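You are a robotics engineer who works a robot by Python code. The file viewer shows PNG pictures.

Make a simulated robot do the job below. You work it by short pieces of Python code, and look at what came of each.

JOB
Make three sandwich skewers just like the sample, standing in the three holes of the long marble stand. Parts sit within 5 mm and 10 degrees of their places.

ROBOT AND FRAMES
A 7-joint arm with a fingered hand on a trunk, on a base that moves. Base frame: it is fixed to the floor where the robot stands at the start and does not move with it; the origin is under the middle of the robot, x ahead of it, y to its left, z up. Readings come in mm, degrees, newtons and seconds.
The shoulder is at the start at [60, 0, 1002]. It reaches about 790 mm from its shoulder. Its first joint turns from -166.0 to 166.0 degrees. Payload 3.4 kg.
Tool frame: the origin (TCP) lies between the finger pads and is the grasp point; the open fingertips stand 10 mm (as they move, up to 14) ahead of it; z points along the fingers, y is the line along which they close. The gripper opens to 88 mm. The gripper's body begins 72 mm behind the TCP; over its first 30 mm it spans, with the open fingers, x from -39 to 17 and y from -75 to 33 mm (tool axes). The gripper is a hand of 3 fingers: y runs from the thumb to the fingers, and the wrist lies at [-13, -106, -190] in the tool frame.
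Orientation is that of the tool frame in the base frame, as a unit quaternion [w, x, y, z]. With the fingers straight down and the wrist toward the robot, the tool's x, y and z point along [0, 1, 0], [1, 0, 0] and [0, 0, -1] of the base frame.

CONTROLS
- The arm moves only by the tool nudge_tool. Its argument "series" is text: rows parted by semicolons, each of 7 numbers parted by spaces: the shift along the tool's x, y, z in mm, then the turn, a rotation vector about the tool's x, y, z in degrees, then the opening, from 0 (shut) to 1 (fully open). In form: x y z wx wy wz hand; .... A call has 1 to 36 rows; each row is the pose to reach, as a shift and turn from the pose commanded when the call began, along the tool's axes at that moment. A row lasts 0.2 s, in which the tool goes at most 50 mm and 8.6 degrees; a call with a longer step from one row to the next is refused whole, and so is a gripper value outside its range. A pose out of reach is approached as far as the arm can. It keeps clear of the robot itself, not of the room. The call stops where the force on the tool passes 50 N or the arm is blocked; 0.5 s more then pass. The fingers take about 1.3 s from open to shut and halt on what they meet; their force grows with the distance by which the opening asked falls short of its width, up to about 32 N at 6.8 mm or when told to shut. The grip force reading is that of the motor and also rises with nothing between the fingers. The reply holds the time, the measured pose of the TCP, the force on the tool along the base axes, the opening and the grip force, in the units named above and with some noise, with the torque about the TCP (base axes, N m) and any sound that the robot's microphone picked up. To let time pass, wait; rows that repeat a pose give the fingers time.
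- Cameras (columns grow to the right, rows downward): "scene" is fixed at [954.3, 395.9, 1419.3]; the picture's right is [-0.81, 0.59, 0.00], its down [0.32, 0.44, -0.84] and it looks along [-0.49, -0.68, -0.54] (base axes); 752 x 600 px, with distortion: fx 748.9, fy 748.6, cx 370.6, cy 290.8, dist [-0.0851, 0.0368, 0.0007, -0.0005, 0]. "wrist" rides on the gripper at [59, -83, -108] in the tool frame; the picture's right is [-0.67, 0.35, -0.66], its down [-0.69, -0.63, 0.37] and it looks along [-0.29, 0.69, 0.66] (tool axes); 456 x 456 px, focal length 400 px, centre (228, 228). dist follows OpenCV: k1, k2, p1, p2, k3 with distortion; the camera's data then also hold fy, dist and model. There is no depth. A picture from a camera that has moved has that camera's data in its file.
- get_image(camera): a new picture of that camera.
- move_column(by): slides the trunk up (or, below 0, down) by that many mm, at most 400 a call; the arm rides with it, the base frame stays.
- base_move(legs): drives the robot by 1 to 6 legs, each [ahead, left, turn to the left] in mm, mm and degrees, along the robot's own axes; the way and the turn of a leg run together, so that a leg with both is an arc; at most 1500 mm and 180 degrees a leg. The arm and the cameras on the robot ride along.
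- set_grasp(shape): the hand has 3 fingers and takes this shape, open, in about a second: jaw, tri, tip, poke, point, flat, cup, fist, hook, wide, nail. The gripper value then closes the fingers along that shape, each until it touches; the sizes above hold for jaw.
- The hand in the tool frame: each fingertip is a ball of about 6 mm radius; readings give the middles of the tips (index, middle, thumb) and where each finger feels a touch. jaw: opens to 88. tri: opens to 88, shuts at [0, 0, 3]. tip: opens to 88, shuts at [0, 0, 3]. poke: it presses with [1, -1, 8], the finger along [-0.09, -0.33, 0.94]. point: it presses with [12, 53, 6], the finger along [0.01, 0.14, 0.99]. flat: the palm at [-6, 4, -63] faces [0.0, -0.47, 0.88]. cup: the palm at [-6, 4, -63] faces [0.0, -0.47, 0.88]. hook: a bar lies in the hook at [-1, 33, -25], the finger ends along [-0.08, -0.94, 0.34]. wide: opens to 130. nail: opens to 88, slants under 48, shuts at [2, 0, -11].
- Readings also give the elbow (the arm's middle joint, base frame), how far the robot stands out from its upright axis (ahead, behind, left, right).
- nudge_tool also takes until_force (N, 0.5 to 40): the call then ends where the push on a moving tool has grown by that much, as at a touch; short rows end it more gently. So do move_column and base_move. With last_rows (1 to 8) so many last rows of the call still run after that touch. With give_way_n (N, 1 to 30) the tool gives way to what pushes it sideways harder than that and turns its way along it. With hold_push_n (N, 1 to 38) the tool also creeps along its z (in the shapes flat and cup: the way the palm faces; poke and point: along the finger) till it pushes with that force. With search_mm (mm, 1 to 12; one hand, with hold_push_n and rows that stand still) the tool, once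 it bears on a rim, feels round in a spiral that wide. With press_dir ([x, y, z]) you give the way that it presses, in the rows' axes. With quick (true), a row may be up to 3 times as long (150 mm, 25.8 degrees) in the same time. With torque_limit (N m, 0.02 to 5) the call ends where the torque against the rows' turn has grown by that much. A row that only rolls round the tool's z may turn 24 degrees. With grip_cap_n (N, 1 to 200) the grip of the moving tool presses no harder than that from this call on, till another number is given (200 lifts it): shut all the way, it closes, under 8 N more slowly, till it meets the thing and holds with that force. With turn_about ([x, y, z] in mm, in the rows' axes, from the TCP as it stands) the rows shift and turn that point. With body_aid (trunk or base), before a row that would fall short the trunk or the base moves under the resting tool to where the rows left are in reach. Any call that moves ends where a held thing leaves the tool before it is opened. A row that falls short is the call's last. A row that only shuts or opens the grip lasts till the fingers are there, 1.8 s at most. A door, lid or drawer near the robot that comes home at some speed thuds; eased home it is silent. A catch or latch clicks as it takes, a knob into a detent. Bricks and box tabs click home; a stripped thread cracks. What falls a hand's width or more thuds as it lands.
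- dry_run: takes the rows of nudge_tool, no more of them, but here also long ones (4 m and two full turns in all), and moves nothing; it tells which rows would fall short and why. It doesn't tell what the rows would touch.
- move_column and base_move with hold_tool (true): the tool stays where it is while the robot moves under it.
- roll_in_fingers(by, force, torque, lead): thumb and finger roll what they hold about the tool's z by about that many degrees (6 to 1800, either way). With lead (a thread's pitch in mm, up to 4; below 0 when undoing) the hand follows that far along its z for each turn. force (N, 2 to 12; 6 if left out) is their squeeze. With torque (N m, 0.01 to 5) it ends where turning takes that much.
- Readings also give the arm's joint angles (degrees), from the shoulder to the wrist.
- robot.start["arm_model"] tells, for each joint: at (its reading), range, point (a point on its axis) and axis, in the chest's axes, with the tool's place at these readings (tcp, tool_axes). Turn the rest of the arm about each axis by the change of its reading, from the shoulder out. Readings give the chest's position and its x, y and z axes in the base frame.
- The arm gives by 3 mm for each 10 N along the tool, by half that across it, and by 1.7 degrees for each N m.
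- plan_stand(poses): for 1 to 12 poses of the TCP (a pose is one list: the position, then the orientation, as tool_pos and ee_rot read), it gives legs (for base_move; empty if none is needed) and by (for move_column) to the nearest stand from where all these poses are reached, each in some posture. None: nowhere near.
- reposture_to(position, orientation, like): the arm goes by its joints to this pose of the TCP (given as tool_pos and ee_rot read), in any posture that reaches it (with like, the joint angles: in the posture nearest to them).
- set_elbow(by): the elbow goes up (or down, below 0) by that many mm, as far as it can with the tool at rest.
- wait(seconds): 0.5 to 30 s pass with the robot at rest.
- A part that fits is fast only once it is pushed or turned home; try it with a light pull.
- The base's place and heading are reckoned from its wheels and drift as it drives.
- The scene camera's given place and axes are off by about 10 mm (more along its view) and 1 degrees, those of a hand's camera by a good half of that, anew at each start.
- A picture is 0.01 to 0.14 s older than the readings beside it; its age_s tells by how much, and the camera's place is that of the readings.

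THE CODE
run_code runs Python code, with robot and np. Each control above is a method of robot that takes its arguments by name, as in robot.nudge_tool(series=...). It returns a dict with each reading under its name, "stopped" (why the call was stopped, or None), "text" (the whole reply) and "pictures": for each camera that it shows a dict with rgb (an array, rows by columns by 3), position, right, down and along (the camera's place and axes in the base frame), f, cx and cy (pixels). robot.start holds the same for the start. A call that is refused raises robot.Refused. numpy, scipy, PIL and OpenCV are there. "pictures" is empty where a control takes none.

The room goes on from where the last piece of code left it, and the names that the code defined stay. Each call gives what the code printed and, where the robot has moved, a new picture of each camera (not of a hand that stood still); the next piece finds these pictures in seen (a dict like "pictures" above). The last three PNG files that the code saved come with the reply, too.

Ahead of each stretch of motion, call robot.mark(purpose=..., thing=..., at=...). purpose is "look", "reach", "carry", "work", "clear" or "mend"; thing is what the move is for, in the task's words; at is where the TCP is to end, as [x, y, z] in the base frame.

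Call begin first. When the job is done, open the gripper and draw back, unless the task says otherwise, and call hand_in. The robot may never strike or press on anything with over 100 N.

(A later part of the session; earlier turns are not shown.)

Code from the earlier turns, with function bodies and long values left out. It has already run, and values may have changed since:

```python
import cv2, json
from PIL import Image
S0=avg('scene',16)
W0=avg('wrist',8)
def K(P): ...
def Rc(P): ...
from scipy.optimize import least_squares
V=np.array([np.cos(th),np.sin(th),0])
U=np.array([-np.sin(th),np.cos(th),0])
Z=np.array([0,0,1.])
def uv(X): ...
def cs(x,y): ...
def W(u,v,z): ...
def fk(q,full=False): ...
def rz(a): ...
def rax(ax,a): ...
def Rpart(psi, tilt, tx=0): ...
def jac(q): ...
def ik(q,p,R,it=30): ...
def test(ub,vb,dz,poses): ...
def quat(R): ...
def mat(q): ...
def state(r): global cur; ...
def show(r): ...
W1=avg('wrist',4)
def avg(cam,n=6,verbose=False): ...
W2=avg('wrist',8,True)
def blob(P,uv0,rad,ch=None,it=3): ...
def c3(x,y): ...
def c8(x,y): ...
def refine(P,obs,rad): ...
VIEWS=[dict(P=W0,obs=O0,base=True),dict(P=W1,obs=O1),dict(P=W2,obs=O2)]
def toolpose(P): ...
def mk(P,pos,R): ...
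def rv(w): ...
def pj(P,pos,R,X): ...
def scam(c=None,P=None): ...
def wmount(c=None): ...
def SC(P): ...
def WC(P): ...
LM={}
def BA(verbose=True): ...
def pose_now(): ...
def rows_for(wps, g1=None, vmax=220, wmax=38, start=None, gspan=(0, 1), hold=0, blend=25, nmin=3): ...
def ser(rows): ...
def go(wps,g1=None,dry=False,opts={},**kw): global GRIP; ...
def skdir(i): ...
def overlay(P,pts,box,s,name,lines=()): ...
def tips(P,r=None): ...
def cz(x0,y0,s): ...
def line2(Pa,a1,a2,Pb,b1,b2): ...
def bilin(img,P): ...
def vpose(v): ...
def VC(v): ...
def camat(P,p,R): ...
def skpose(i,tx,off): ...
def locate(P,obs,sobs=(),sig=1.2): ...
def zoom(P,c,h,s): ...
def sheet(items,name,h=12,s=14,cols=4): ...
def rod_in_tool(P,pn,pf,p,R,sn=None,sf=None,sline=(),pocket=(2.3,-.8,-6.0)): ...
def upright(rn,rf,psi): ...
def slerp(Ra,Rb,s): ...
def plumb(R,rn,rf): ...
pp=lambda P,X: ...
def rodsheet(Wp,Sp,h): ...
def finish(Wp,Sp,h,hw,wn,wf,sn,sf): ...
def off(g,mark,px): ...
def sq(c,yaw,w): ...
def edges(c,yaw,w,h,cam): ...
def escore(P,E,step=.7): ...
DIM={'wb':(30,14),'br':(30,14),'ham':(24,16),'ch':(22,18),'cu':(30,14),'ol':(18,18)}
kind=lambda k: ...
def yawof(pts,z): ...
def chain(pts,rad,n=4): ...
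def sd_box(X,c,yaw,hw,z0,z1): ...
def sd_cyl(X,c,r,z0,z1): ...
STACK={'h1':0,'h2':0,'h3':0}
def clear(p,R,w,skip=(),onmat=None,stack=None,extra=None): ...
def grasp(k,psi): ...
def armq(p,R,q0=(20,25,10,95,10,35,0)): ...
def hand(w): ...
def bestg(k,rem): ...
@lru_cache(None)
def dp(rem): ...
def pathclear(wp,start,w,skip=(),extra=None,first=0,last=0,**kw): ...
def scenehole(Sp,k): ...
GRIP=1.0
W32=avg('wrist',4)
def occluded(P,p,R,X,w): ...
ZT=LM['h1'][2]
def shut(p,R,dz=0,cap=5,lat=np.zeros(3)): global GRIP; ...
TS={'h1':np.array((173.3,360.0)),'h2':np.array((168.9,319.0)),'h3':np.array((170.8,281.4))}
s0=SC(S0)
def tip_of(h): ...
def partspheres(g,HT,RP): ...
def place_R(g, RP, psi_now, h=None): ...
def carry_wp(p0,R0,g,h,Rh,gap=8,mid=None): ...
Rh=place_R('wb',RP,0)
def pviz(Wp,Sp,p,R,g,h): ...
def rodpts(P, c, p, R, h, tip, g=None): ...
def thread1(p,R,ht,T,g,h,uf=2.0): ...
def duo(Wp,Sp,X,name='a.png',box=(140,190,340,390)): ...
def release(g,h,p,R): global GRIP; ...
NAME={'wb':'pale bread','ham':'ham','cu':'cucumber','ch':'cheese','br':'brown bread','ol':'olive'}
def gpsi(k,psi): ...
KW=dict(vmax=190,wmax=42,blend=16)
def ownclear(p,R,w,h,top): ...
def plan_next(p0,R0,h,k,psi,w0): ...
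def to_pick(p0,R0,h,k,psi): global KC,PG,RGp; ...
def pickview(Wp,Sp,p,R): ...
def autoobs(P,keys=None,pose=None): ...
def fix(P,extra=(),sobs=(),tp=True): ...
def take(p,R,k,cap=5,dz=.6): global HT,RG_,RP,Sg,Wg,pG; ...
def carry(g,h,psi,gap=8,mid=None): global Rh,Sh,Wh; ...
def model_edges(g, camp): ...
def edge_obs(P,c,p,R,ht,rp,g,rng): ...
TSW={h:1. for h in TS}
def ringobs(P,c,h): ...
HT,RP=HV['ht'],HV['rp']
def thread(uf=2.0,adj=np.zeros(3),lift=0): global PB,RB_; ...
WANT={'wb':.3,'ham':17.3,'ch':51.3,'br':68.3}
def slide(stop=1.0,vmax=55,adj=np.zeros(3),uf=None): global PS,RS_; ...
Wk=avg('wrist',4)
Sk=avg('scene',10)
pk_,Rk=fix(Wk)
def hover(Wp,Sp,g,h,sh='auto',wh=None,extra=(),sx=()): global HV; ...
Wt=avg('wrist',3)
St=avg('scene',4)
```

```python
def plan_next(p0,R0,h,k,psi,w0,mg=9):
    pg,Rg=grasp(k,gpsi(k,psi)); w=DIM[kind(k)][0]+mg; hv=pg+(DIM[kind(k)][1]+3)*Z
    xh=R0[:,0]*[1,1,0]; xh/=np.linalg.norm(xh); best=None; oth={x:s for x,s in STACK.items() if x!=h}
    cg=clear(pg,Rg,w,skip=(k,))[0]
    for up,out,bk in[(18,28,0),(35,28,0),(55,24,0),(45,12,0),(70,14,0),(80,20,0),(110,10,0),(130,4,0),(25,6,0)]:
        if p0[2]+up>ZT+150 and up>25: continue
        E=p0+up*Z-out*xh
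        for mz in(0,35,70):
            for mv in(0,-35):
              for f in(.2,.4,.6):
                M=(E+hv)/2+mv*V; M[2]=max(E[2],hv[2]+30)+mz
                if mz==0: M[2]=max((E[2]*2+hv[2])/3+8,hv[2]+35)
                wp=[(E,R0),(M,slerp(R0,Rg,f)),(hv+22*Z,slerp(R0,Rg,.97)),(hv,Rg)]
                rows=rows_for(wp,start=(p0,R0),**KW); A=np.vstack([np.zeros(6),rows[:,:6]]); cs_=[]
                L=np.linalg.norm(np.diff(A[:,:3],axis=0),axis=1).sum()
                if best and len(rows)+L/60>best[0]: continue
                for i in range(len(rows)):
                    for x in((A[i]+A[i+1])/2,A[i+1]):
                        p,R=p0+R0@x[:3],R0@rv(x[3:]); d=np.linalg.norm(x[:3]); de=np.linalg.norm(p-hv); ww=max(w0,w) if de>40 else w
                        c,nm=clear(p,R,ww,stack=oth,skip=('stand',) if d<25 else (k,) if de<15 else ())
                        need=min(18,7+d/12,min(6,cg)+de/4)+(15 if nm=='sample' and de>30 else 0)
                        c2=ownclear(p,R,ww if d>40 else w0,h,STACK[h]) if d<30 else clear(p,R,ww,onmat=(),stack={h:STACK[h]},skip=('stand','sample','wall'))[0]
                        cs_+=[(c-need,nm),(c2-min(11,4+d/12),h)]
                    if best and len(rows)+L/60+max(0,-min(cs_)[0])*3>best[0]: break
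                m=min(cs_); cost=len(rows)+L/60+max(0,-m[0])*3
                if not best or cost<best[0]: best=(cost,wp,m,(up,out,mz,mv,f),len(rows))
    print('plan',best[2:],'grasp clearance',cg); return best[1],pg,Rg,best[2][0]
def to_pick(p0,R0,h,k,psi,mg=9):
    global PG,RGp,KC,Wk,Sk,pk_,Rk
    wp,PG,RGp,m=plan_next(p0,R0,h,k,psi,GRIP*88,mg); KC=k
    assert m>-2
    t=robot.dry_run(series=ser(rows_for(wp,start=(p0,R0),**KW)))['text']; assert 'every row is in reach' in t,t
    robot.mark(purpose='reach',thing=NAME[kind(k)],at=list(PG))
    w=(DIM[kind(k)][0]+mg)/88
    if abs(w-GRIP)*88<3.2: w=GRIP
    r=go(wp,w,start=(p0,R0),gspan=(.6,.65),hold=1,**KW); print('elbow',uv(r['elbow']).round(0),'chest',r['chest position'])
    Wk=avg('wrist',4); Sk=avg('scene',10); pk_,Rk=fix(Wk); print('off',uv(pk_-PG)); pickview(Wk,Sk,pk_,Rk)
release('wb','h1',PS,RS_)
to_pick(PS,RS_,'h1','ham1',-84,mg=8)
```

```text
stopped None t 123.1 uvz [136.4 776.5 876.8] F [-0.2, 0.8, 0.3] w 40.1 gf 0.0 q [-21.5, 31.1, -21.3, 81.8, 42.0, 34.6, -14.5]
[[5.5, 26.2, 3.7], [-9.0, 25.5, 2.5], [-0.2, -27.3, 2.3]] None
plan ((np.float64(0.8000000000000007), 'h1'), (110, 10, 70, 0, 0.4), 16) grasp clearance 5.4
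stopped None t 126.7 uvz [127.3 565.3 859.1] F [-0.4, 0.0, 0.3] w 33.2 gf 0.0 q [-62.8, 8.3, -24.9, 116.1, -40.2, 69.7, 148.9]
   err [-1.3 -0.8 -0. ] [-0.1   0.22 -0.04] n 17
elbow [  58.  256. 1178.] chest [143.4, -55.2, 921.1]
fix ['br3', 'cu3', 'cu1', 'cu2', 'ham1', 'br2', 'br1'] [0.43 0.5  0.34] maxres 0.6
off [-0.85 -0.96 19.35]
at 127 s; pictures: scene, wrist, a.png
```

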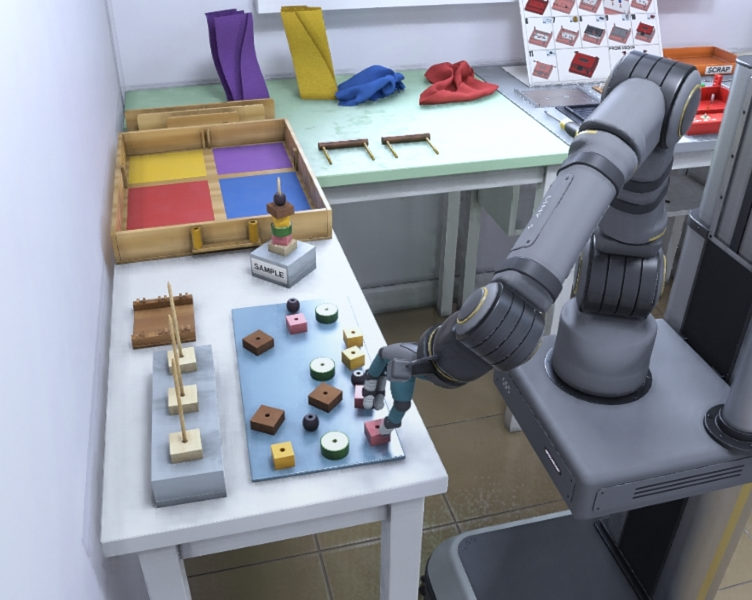

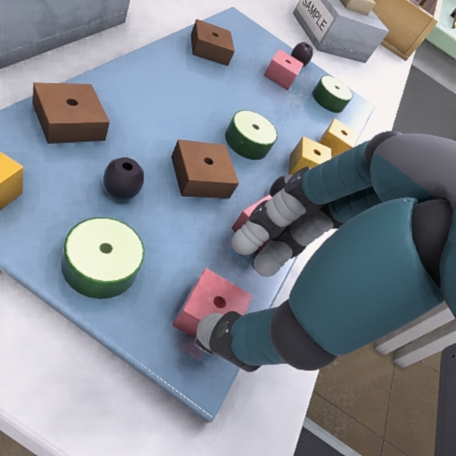

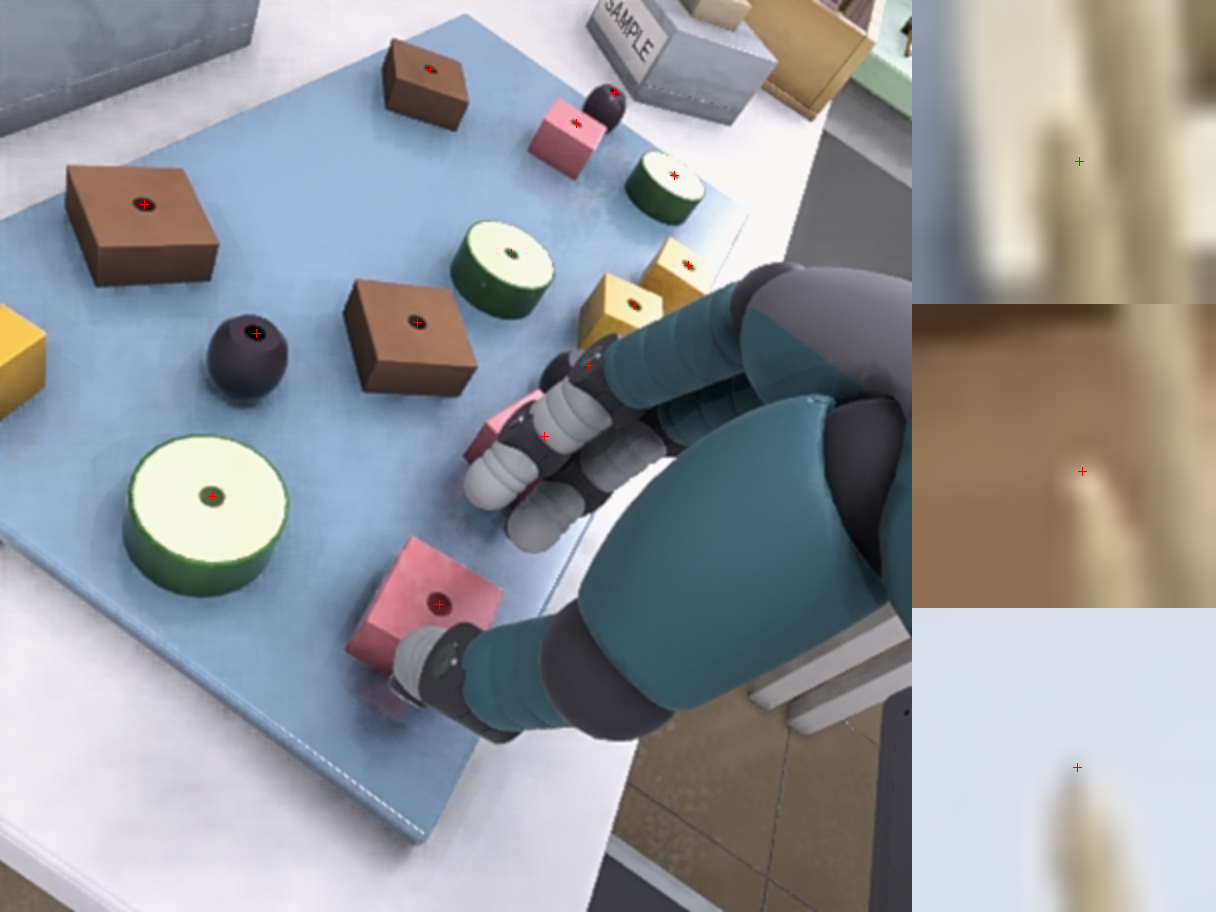

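```python
TS['h1']=np.array((172.4,357.3)); TS['h2']=np.array((168.35,314.7)); TSW['h1']=1.6; print(uv(tip_of('h1')-LM['h1']))
take(pk_,Rk,'ham1',dz=.8)
```

```text
[ -4.78  -2.55 119.3 ]
stopped None t 129.3 uvz [127.2 568.2 842. ] F [-0.2, 0.4, -0.7] w 21.8 gf 4.6 q [-67.0, 11.1, -29.8, 116.9, -39.2, 66.3, 149.5]
[[5.3, 15.7, 3.3], [-9.2, 15.8, 2.8], [0.0, -17.6, 2.0]] [[5.0, 12.1, 2.9], [-9.0, 12.1, 3.3], [0.1, -12.3, 2.3]]
fix ['br3', 'ch2', 'cu3', 'cu1', 'cu2', 'br2', 'br1'] [0.25 0.61 0.13] maxres 0.7
off [-0.55  1.12  2.47] part moved [-1.    0.03  0.  ] HT [ 0.05  0.35 -0.44]
at 129 s; pictures: scene, wrist, a.png
```

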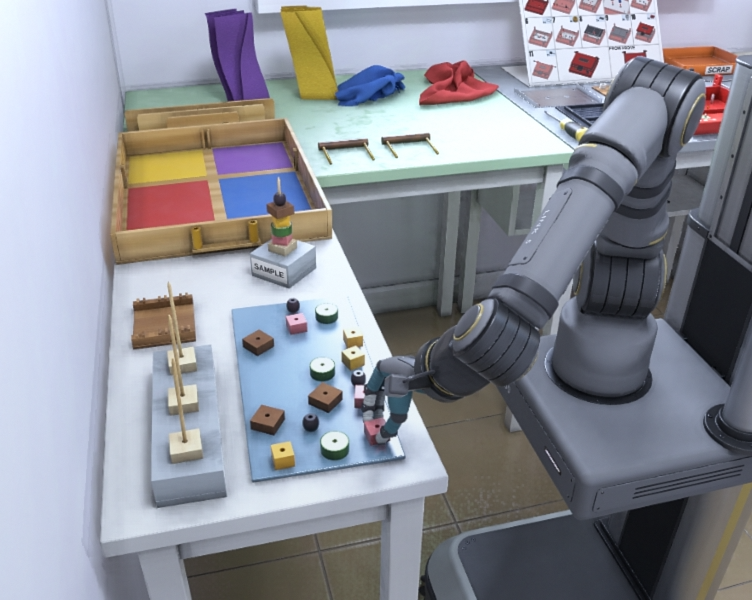

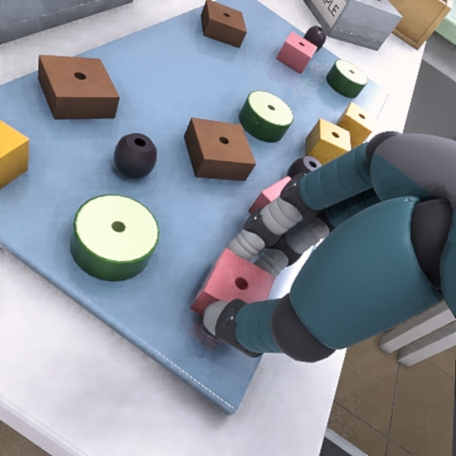

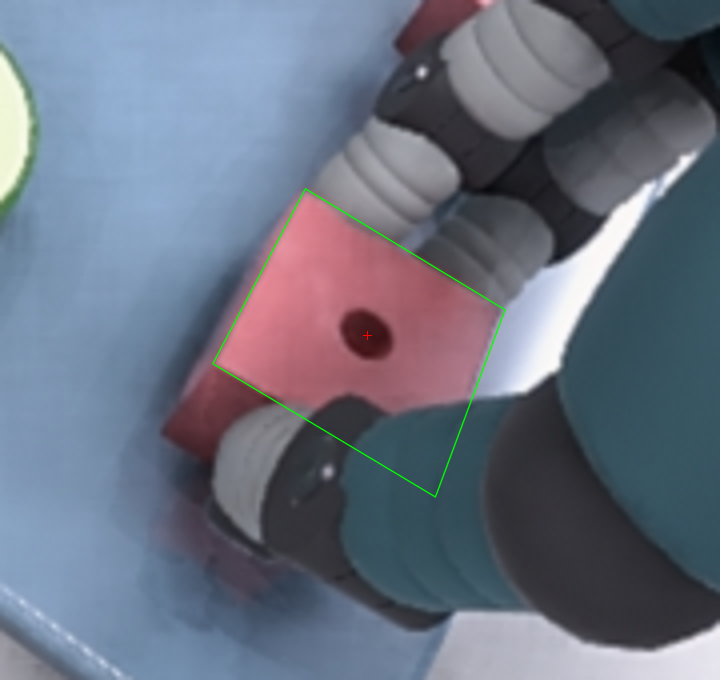

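```python
def carry(g,h,psi,gap=7,twist=0):
    global Rh,Wh,Sh
    Rh=rz(twist)@place_R(g,RP,psi); best=None
    for mid in[np.zeros(3),-25*V,-25*V+15*Z,-50*V+15*Z]:
        wp=carry_wp(pG,RG_,g,h,Rh,gap,mid)
        pc=pathclear(wp,(pG,RG_),DIM[g][0],extra=partspheres(g,HT,RP),**KW); m=min(a-(0 if i>=len(pc)-3 else 6) for i,(a,b) in enumerate(pc) if i>0)
        if not best or m>best[0]+2: best=(m,wp,pc)
        if m>4: break
    m,wp,pc=best; print(pc); assert m>2
    t=robot.dry_run(series=ser(rows_for(wp,start=(pG,RG_),**KW)))['text']; assert 'every row is in reach' in t,t
    robot.mark(purpose='carry',thing=NAME[g],at=list(LM[h]+(STACK[h]+DIM[g][1])*Z-Rh@HT))
    r=go(wp,start=(pG,RG_),hold=1,**KW); print(r['fingertips'],r.get('touch'),'chest',r['chest position'])
    Wh=avg('wrist',4); Sh=avg('scene',8); hover(Wh,Sh,g,h)
carry('ham','h1',-73,twist=30)
```

```text
[(10.8, 'ham2'), (23.6, 'ham2'), (40.1, 'cu1'), (65.9, 'cu1'), (92.9, 'ol1'), (99.7, 'h1'), (71.9, 'h1'), (40.1, 'h1'), (14.8, 'h1'), (6.7, 'h1'), (5.3, 'h1')]
stopped None t 132.0 uvz [ 138.2  774.3 1002.3] F [0.8, 0.4, 0.2] w 21.4 gf 5.2 q [-36.9, 27.7, -28.8, 64.6, -10.7, 55.7, 68.3]
   err [ 1.3 -1.  -0.7] [ 0.02 -0.15  0.34] n 12
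[[5.3, 15.7, 3.3], [-9.2, 15.8, 2.8], [1.4, -17.3, 1.3]] [[5.2, 12.0, 3.5], [-9.3, 11.4, 3.6], [-0.6, -11.5, 2.6]] chest [143.7, -55.4, 921.4]
rods {'h1': (6, False), 'h2': (0, False), 'h3': (0, False)} lm 0 edges 31 32 scene hole True n>2sig 0 dpose [-1.23 -0.08  1.07] dHT [0.24 0.1  0.8 ] dR [ 1.16 -1.9   1.8 ]
bottom hole - tip [ 0.68 -0.87  6.73] sd [0.83 0.44 0.68] lean [-4.71 -2.54] dtip [0.07 0.01 0.01] tilt [0.13 2.4 ] yaw 46.4
at 132 s; pictures: scene, wrist, a.png
```

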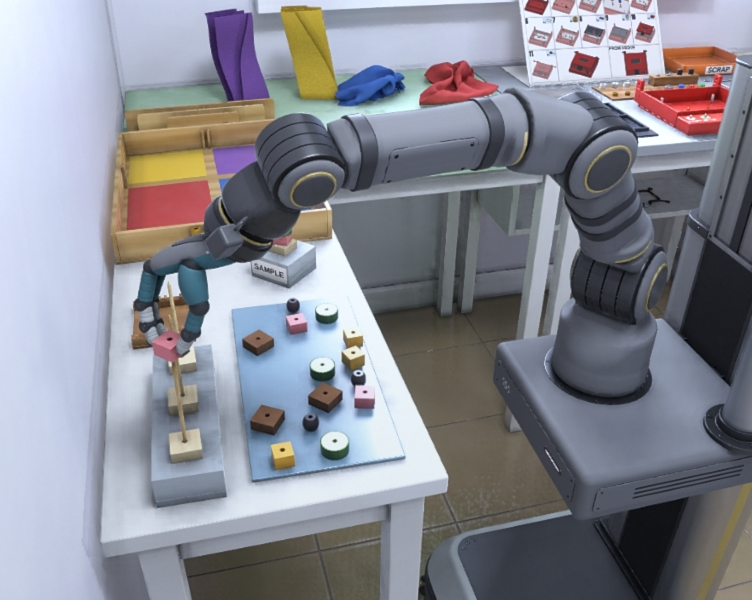

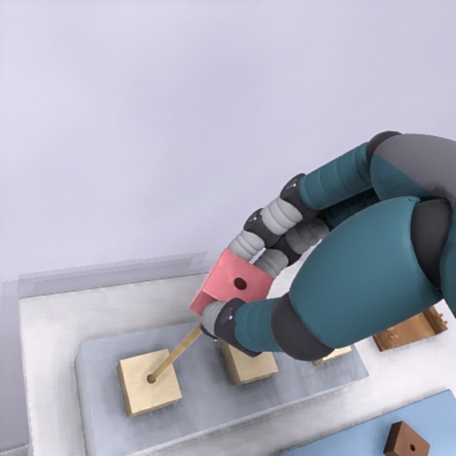

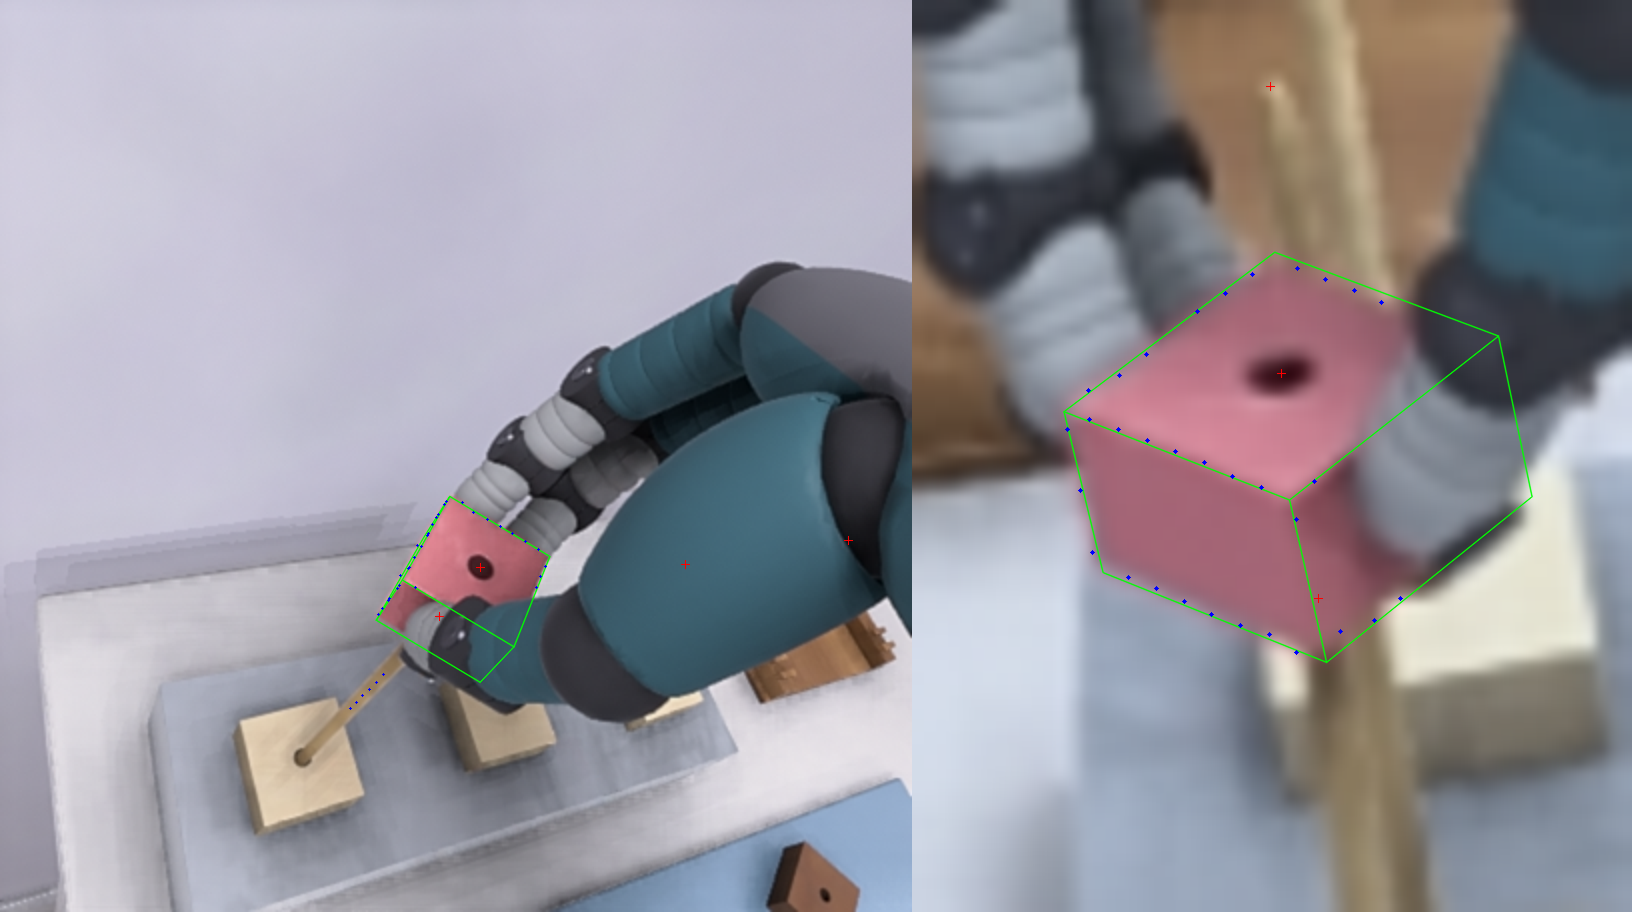

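```python
def stand_samples(x):
    c=LM['h2']+x[0]*U+x[1]*V+x[2]*Z; Rr=rz(x[3]); C=[c+Rr@(U*a*x[4]/2+V*b*x[5]/2) for a,b in[(1,1),(1,-1),(-1,-1),(-1,1)]]
    return [(C[i]+(C[(i+1)%4]-C[i])*s,(C[(i+1)%4]-C[i])/np.linalg.norm(C[(i+1)%4]-C[i]),i) for i in range(4) for s in np.linspace(.06,.94,6 if i%2==0 else 14)]
def line_obs(P,c,S,rng,pose=None,w=40,extra=None):
    f=P['rgb'].astype(np.float32); out=[]; Hh,Ww=f.shape[:2]
    if pose is not None:
        H=hand(w)[:-6]
        if extra is not None: H=np.vstack([H,extra])
        C=pose[0]+H[:,:3]@pose[1].T; rad=H[:,3]
        for h,s in STACK.items():
            for z in np.arange(7,s,10): C=np.vstack([C,LM[h]+z*Z]); rad=np.r_[rad,21]
            for z in np.arange(5,120,6): C=np.vstack([C,LM[h]+z*Z]); rad=np.r_[rad,4]
    for j,(X,d,_) in enumerate(S):
        v=X-c['position']; L=np.linalg.norm(v); v=v/L
        if v@Rc(c)[:,2]<.5: continue
        if pose is not None:
            t=(C-c['position'])@v
            if np.any((np.linalg.norm(C-c['position']-t[:,None]*v,axis=1)<rad+4)&(t>30)&(t<L)): continue
        q=pp(c,X)
        if min(q[0],q[1],Ww-1-q[0],Hh-1-q[1])<8: continue
        tt=pp(c,X+d)-q; tt/=np.linalg.norm(tt); n=np.array([-tt[1],tt[0]]); s=np.arange(-rng-.75,rng+.76,.25)
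        pr=np.mean([bilin(f,q+k*tt+s[:,None]*n) for k in(-2,-1,0,1,2)],0); gr=np.linalg.norm(pr[6:]-pr[:-6],axis=1); s=s[3:-3]; i=int(np.argmax(gr))
        if 0<i<len(gr)-1 and gr[i]>14: out.append((j,q+n*(s[i]+.125*(gr[i-1]-gr[i+1])/(gr[i-1]-2*gr[i]+gr[i+1])),n))
    return out
xs=np.array([0,0,0,.3,220,70.]); cams=[(S0,SC(S0),None)]+[(v['P'],VC(v),vpose(v)) for v in VIEWS if v['P'] in[] or any(v['P'] is x for x in(W0,W1,W2,W32))]
keep=dict(STACK); STACK.update({h:0 for h in STACK})
for rng in(4,2):
    S=stand_samples(xs); O=[(c,line_obs(P,c,S,rng,ps_,88)) for P,c,ps_ in cams]
    def res(x):
        S=stand_samples(x); return np.concatenate([[(pp(c,S[j][0])-q)@n/.3 for j,q,n in o] for c,o in O]+[[x[2]/.5]])
    s=least_squares(res,xs,loss='cauchy'); xs=s.x; print(xs,[len(o) for c,o in O],np.median(np.abs(s.fun)))
STACK.update(keep); STAND=stand_samples(xs)
```

```text
[  0.02  -0.27  -0.15  -0.29 219.41  71.94] [35, 31, 22, 24, 13] 0.34032456127556054
[  0.03  -0.25  -0.17  -0.29 219.41  71.9 ] [39, 25, 22, 25, 13] 0.28340418077973195
at 132 s; pictures: none, as the robot has not moved
```

```python
def hover(Wp,Sp,g,h,sh='auto',wh=None,extra=(),sx=()):
    p,R=toolpose(Wp); p=(p+np.array(cur['tool_pos']))/2; a,B=wmount(); sp,sR=scam(); c=camat(Wp,p,R); sc=SC(Sp); hs=list(TS)
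    T0={x:tip_of(x) for x in TS}; L={x:rodpts(Wp,c,p,R,x,T0[x],g) for x in TS}
    lm=[(LM[k],v[0],.45) for k,v in autoobs(Wp,pose=(p,R)).items()]+list(extra)
    wh=blob(Wp,pj(Wp,a,B,HT)[0],12 if g!='ol' else 9,it=6) if wh is None else np.array(wh)
    if isinstance(sh,str): sh=None if occluded(sc,p,R,p+R@HT,cur['width']+2) else blob(Sp,pp(s0,p+R@HT),3.8,it=6)
    tc=cur.get('touch') or [None]*3
    def un(x): return p+x[:3],rv(x[3:6])@R,HT+x[6:9],rv(x[18:21])@RP
    x=np.zeros(21); EW=ES=SO=[]
    for rng in(None,4,2.5,1.5):
        q,Q,t,rp=un(x)
        if rng:
            cw=camat(Wp,q,Q); EW=edge_obs(Wp,cw,q,Q,t,rp,g,rng); ES=edge_obs(Sp,sc,q,Q,t,rp,g,min(rng,2.5)); SO=line_obs(Wp,cw,STAND,rng+.5,(q,Q),cur['width']+4,partspheres(g,t,rp))
            SX=np.array([STAND[e[0]][0] for e in SO])
        def res(x):
            q,Q,t,rp=un(x); o=[x[:3]/1.1,x[3:6]/.15,x[6:9]/1.2,x[18:21]/2.5,(pj(Wp,a,B,t)[0]-wh)/.35]
            if g in WANT and tc[0] and tc[2]:
                n=max([rp@U,rp@V],key=lambda v:abs(v[1])); n=n*np.sign(n[1]); o.append([((t-(np.array(tc[0])+tc[2])/2)@n-.3)/.6])
            if sh is not None: o.append((pj(S0,sp,sR,q+Q@t)[0]-sh)/.25)
            for X,px,s in sx: o.append((pj(S0,sp,sR,q+Q@(t+rp@np.array(X,float)))[0]-px)/s)
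            for X,px,s in lm: o.append((pj(Wp,q+Q@a,Q@B,X)[0]-px)/s)
            if SO: o.append(((pj(Wp,q+Q@a,Q@B,SX)-[e[1] for e in SO])*[e[2] for e in SO]).sum(1)/.7)
            if EW: o.append(((pj(Wp,a,B,t+np.array([e[0] for e in EW])@rp.T)-[e[1] for e in EW])*[e[2] for e in EW]).sum(1)/.7)
            if ES: o.append(((pj(S0,sp,sR,q+(t+np.array([e[0] for e in ES])@rp.T)@Q.T)-[e[1] for e in ES])*[e[2] for e in ES]).sum(1)/.8)
            for i,k in enumerate(hs):
                T=T0[k]+x[9+3*i:12+3*i]; o+=[(pj(S0,sp,sR,T)[0]-TS[k])/np.array([.25,.4])/TSW[k],[x[11+3*i]/.3]]; pts,tp=L[k]
                e=pj(Wp,q+Q@a,Q@B,np.array([LM[k]+(T-LM[k])*[.13,.13,0],T]))
                if len(pts):
                    d=(e[1]-e[0])/np.linalg.norm(e[1]-e[0]); o.append(((pts-e[0])@np.array([-d[1],d[0]]))/(.35*np.sqrt(len(pts))))
                if tp is not None: o.append((e[1]-tp)/.9)
            return np.concatenate(o)
        s=least_squares(res,x,loss='cauchy' if rng else 'soft_l1',f_scale=1.5); x=s.x
    q,Q,ht,rp=un(x); i=hs.index(h); T=T0[h]+x[9+3*i:12+3*i]; up=Q@rp@Z; bot=q+Q@ht-up*DIM[g][1]
    Cv=np.linalg.inv(s.jac.T@s.jac); J=np.zeros((3,21)); J[:,:3]=np.eye(3); J[:,6:9]=Q; J[:,9+3*i:12+3*i]=-np.eye(3); M=np.array([U,V,Z]); sd=np.sqrt(np.diag(M@J@Cv@J.T@M.T))
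    yw=Q@rp@V
    print('rods',{k:(len(v[0]),v[1] is not None) for k,v in L.items()},'lm',len(lm),'stand',len(SO),'edges',len(EW),len(ES),'scene hole',sh is not None,'n>2sig',int((np.abs(s.fun)>2).sum()),'dpose',uv(x[:3]),'dHT',x[6:9],'dR',x[18:21])
    print('bottom hole - tip',uv(bot-T),'sd',sd,'lean',uv(T-LM[h])[:2],'dtip',uv(T-T0[h]),'tilt',np.degrees(uv(up)[:2]),'yaw',(np.degrees(np.arctan2(yw@U,yw@V))%90).round(1))
    c=camat(Wp,q,Q); Tt=q+Q@ht; w,hh=DIM[g]
    def wire(cam):
        if g in('cu','ol'): return [np.array([Tt+Q@rp@((U*np.cos(t)+V*np.sin(t))*rr-z*Z) for t in np.linspace(0,6.284,30)]) for rr,z in([(w/2,0)] if g=='cu' else [(4.5,0)])]
        return [np.array([Tt+Q@rp@e[0],Tt+Q@rp@e[1]]) for e in edges(np.zeros(3),0,w,hh,(Q@rp).T@(cam['position']-Tt))]
    pts=[Tt]+[T0[k]+x[9+3*j:12+3*j] for j,k in enumerate(hs)]
    im=overlay(c,pts+[l[0] for l in lm],(0,0,456,456),2,None,wire(c))
    for z in [z for k in hs for z in L[k][0]]+[e[1] for e in EW]+[e[1] for e in SO]: cv2.circle(im,tuple(int(round(v*2+.5)) for v in z),1,(0,0,255),-1)
    u_=pp(s0,Tt); x0,y0=int(u_[0])-30,int(u_[1])-30; im2=overlay(sc,pts,(x0,y0,x0+60,y0+76),12,None,wire(sc))
    for e in ES: cv2.circle(im2,tuple(int(round(v)) for v in (e[1]-[x0-.5,y0-.5])*12-.5),2,(0,0,255),-1)
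    Image.fromarray(np.hstack([im,im2])).save('a.png')
    global HV; HV=dict(p=q,R=Q,ht=ht,rp=rp,T=T,g=g,h=h,sd=sd,e=bot-T,up=up)
hover(Wh,Sh,'ham','h1',extra=[(LM['br3'],blob(Wh,(412.3,447.5),5.5),.5)])
```

```text
rods {'h1': (6, False), 'h2': (0, False), 'h3': (0, False)} lm 1 stand 12 edges 31 32 scene hole True n>2sig 0 dpose [-0.82 -0.2   1.41] dHT [0.2  0.18 0.89] dR [ 1.12 -1.91  1.81]
bottom hole - tip [ 0.73 -0.98  6.95] sd [0.74 0.4  0.45] lean [-4.39 -2.48] dtip [0.39 0.06 0.03] tilt [0.09 2.39] yaw 46.3
at 132 s; pictures: a.png
```

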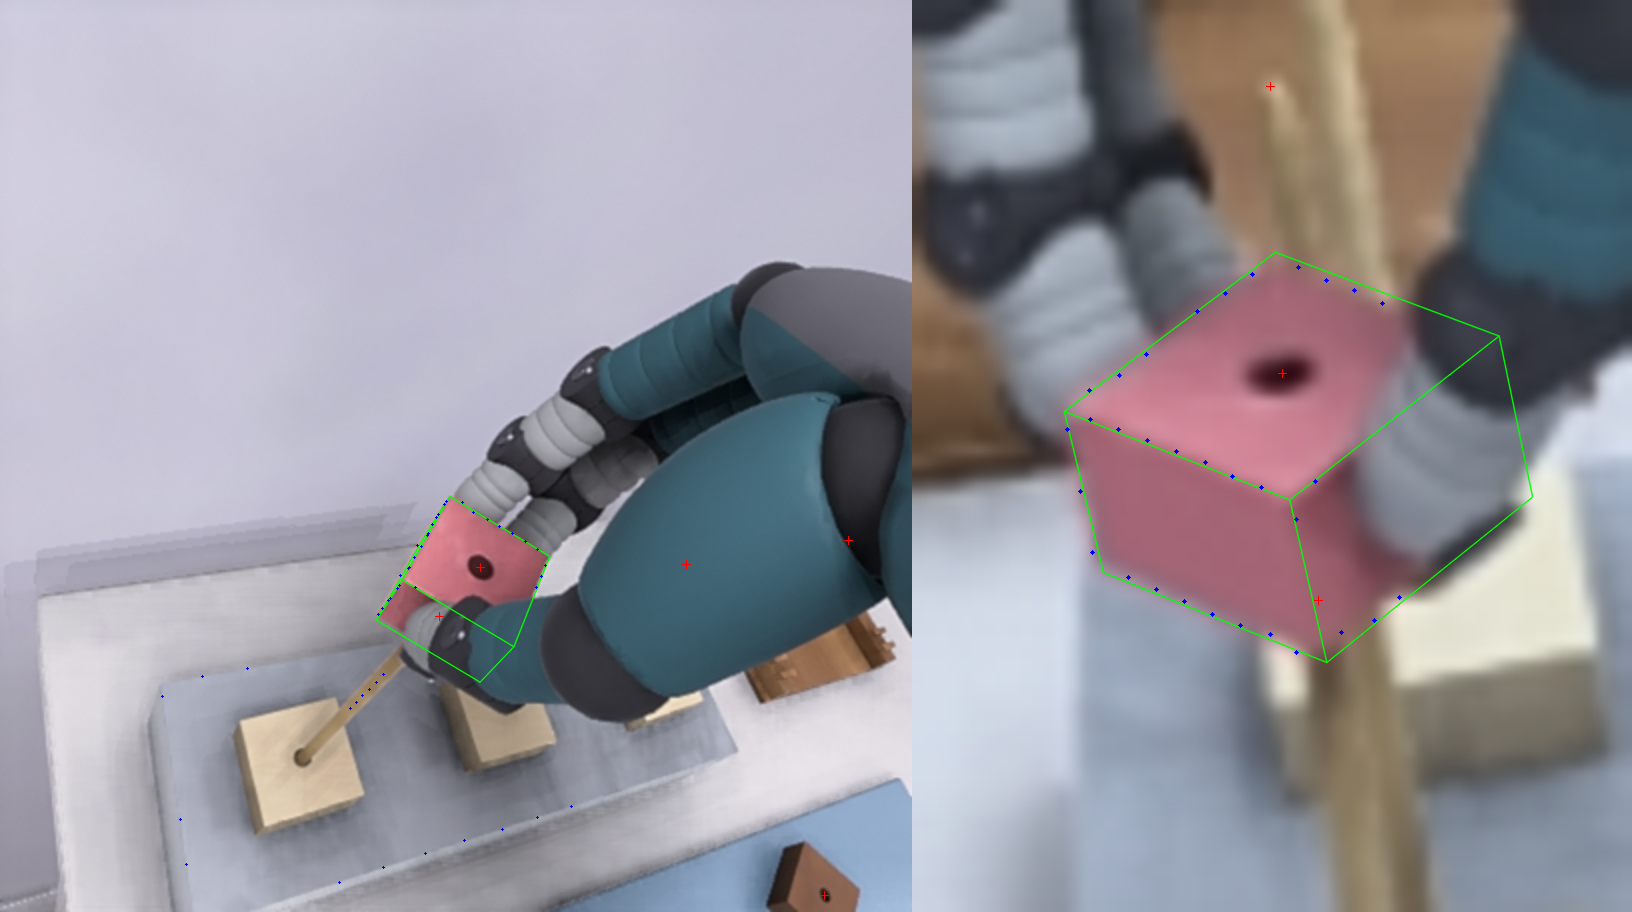

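```python
import inspect
ok=thread(); print(ok)
Wt=avg('wrist',3);St=avg('scene',4);duo(Wt,St,PB)
```

```text
stopped None t 134.1 uvz [136.3 772.1 971. ] F [-0.4, -0.1, -0.6] w 21.4 gf 5.2 q [-39.6, 26.2, -30.0, 73.4, -13.5, 47.8, 72.4]
   err [ 0.6 -1.2 -2.7] [ 0.09  0.28 -0.01] n 9
[[5.3, 15.7, 3.3], [-9.2, 15.8, 2.8], [1.4, -17.3, 1.3]] [[5.1, 12.2, 3.3], [-8.9, 11.3, 3.3], [1.0, -11.3, 1.3]]
True
at 134 s; pictures: scene, wrist, a.png
```

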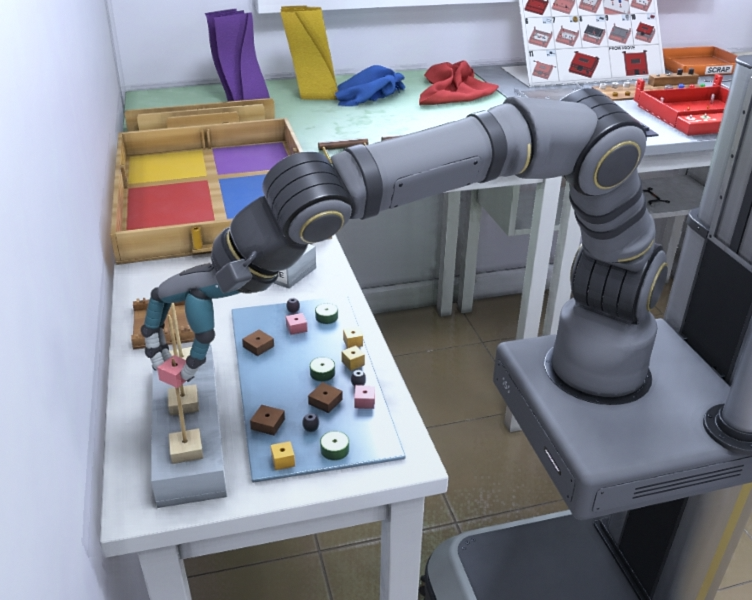

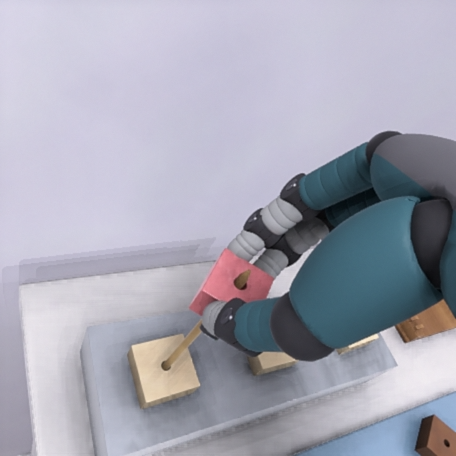

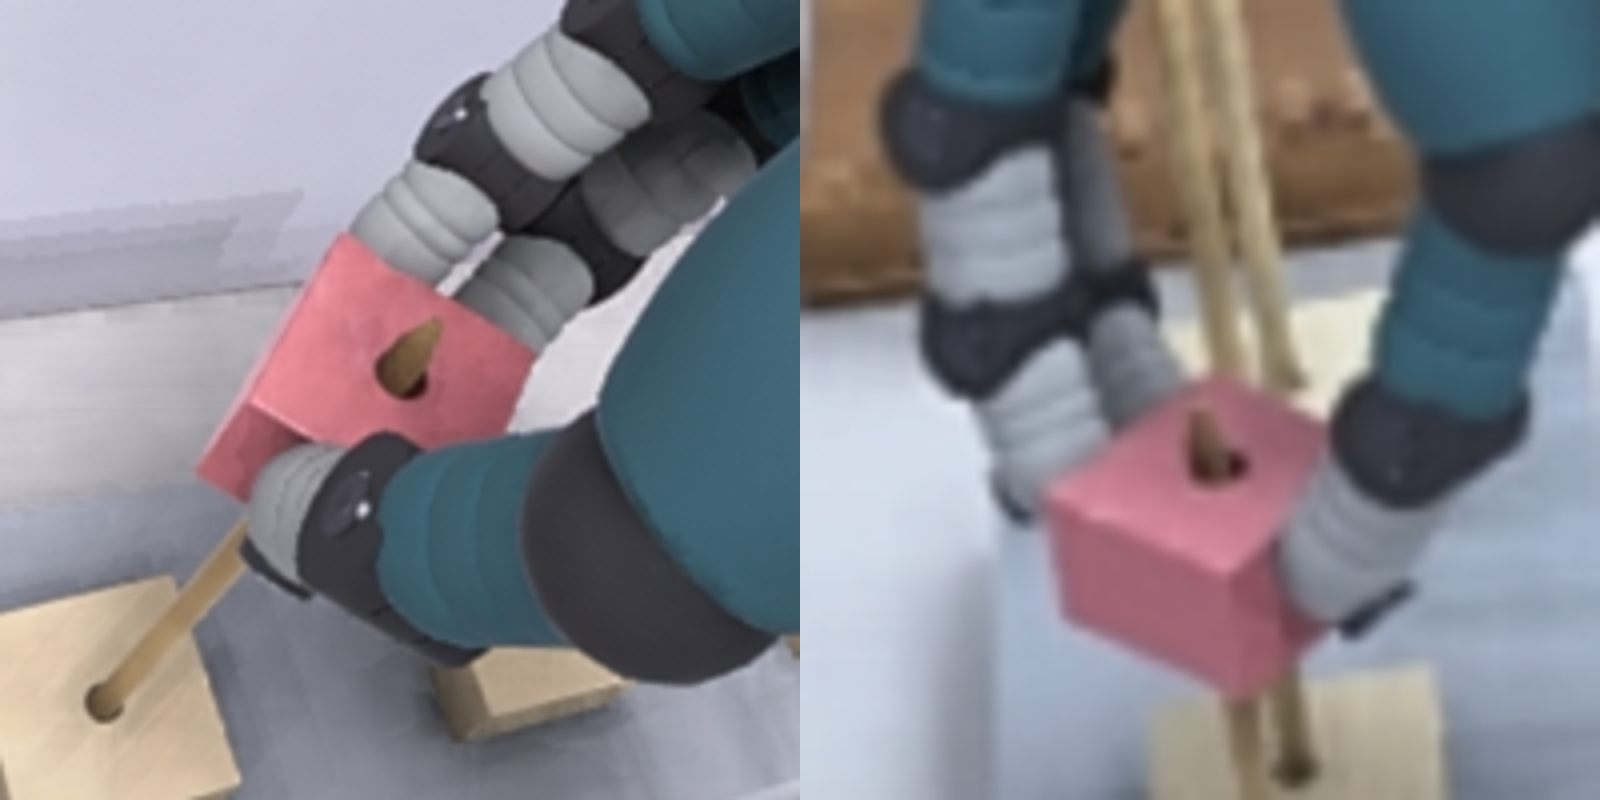

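```python
slide()
Wt=avg('wrist',3);St=avg('scene',4);duo(Wt,St,PS)
```

```text
clear (np.float64(17.9), 'h2') own 10.0 low 3.5
stopped None t 137.5 uvz [140.  778.  889.5] F [0.8, -0.3, 0.1] w 20.6 gf 5.1 q [-47.7, 44.6, -40.0, 65.3, -14.7, 60.6, 105.6]
   err [-1.   2.  -1.6] [-0.35 -0.06  0.08] n 15
[[5.3, 15.7, 3.3], [-9.2, 15.8, 2.8], [0.0, -17.1, 2.1]] [[5.5, 12.7, 3.2], [-8.5, 11.9, 2.6], [0.1, -11.7, 2.7]]
at 138 s; pictures: scene, wrist, a.png
```

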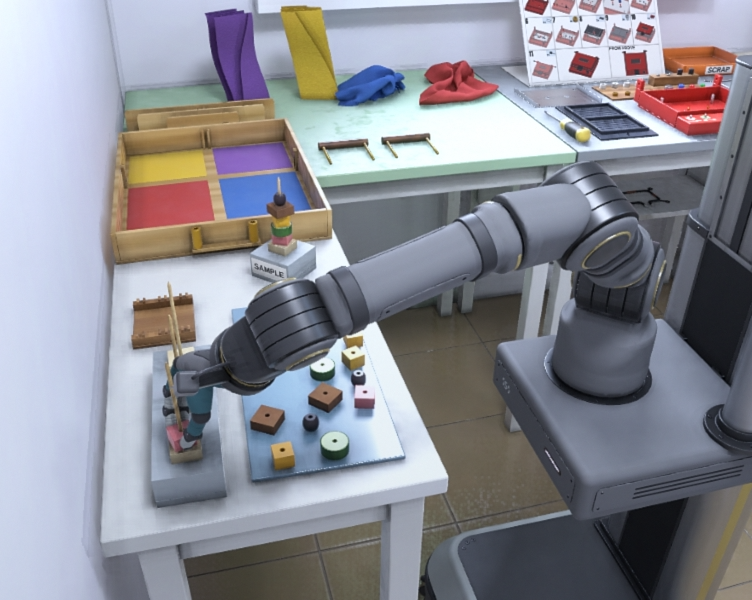

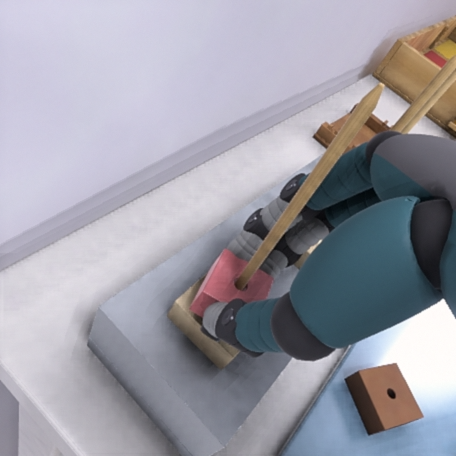

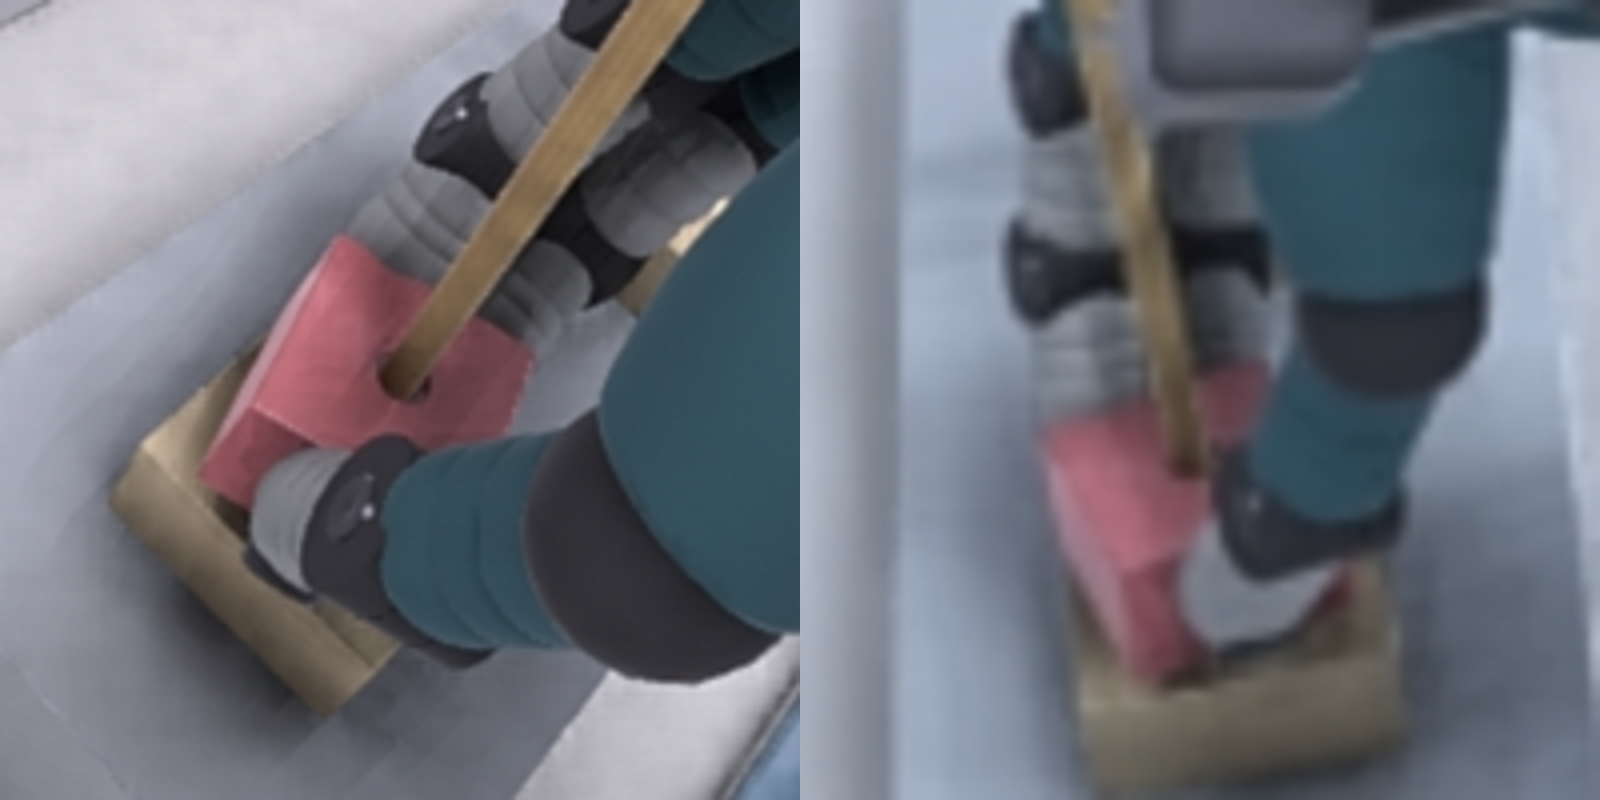

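```python
release('ham','h1',PS,RS_)
to_pick(PS,RS_,'h1','cu2',-70)
```

```text
stopped None t 138.7 uvz [139.7 777.8 889.7] F [-0.7, 0.7, -0.3] w 30.6 gf 0.1 q [-47.7, 44.5, -40.0, 65.4, -14.7, 60.6, 105.6]
[[5.2, 21.2, 4.2], [-8.5, 21.9, 4.0], [-0.2, -22.6, 3.0]] None
plan ((np.float64(6.609579420841971), 'h1'), (18, 28, 0, 0, 0.2), 9) grasp clearance 8.6
stopped None t 141.0 uvz [  0.3 608.6 849.3] F [0.3, -0.5, 0.5] w 36.9 gf 0.1 q [-72.1, -4.0, -57.7, 128.9, -58.8, 46.9, 131.4]
   err [-2.2 -0.1 -4.2] [-0.21 -0.04 -0.36] n 10
elbow [  -4.  243. 1181.] chest [143.8, -56.2, 921.6]
fix ['br3', 'cu2', 'br2'] [0.37 0.33 1.65] maxres 1.6
off [-1.57  0.23 12.96]
at 141 s; pictures: scene, wrist, a.png
```

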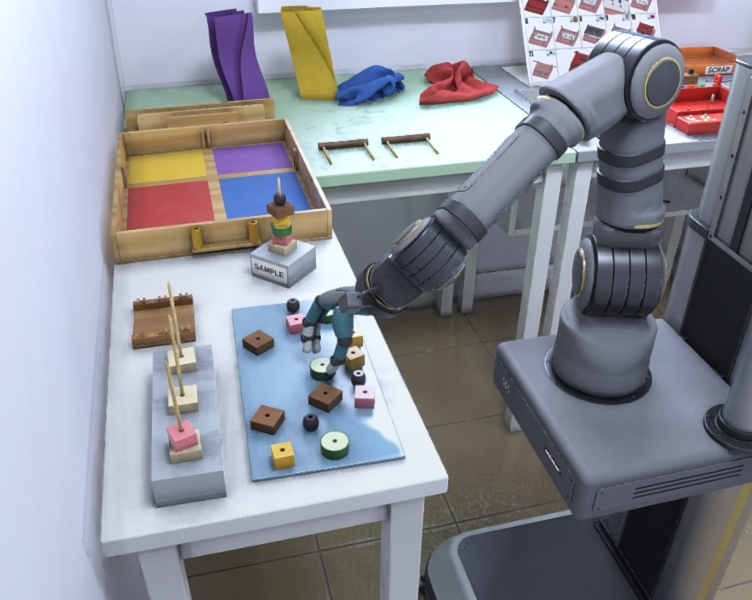

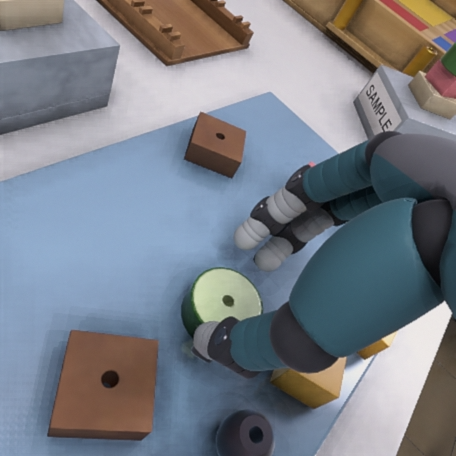

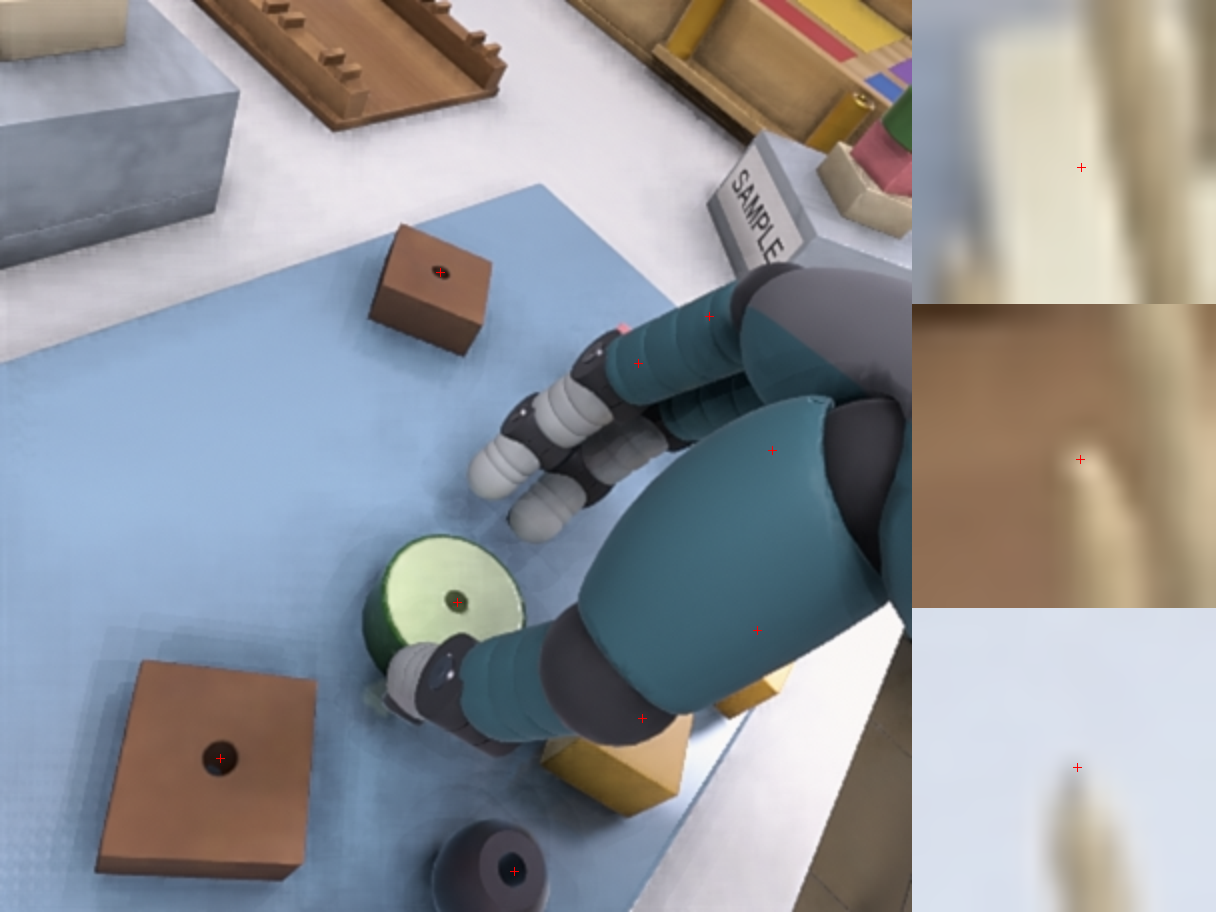

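```python
TS['h1']=np.array([166.0,361.1])
print(uv(tip_of('h1')-LM['h1']))
overlay(SC(Sk),[tip_of('h1')],(150,345,200,400),18,'a.png')
```

```text
[ -0.04   3.55 119.3 ]
at 141 s; pictures: a.png
```

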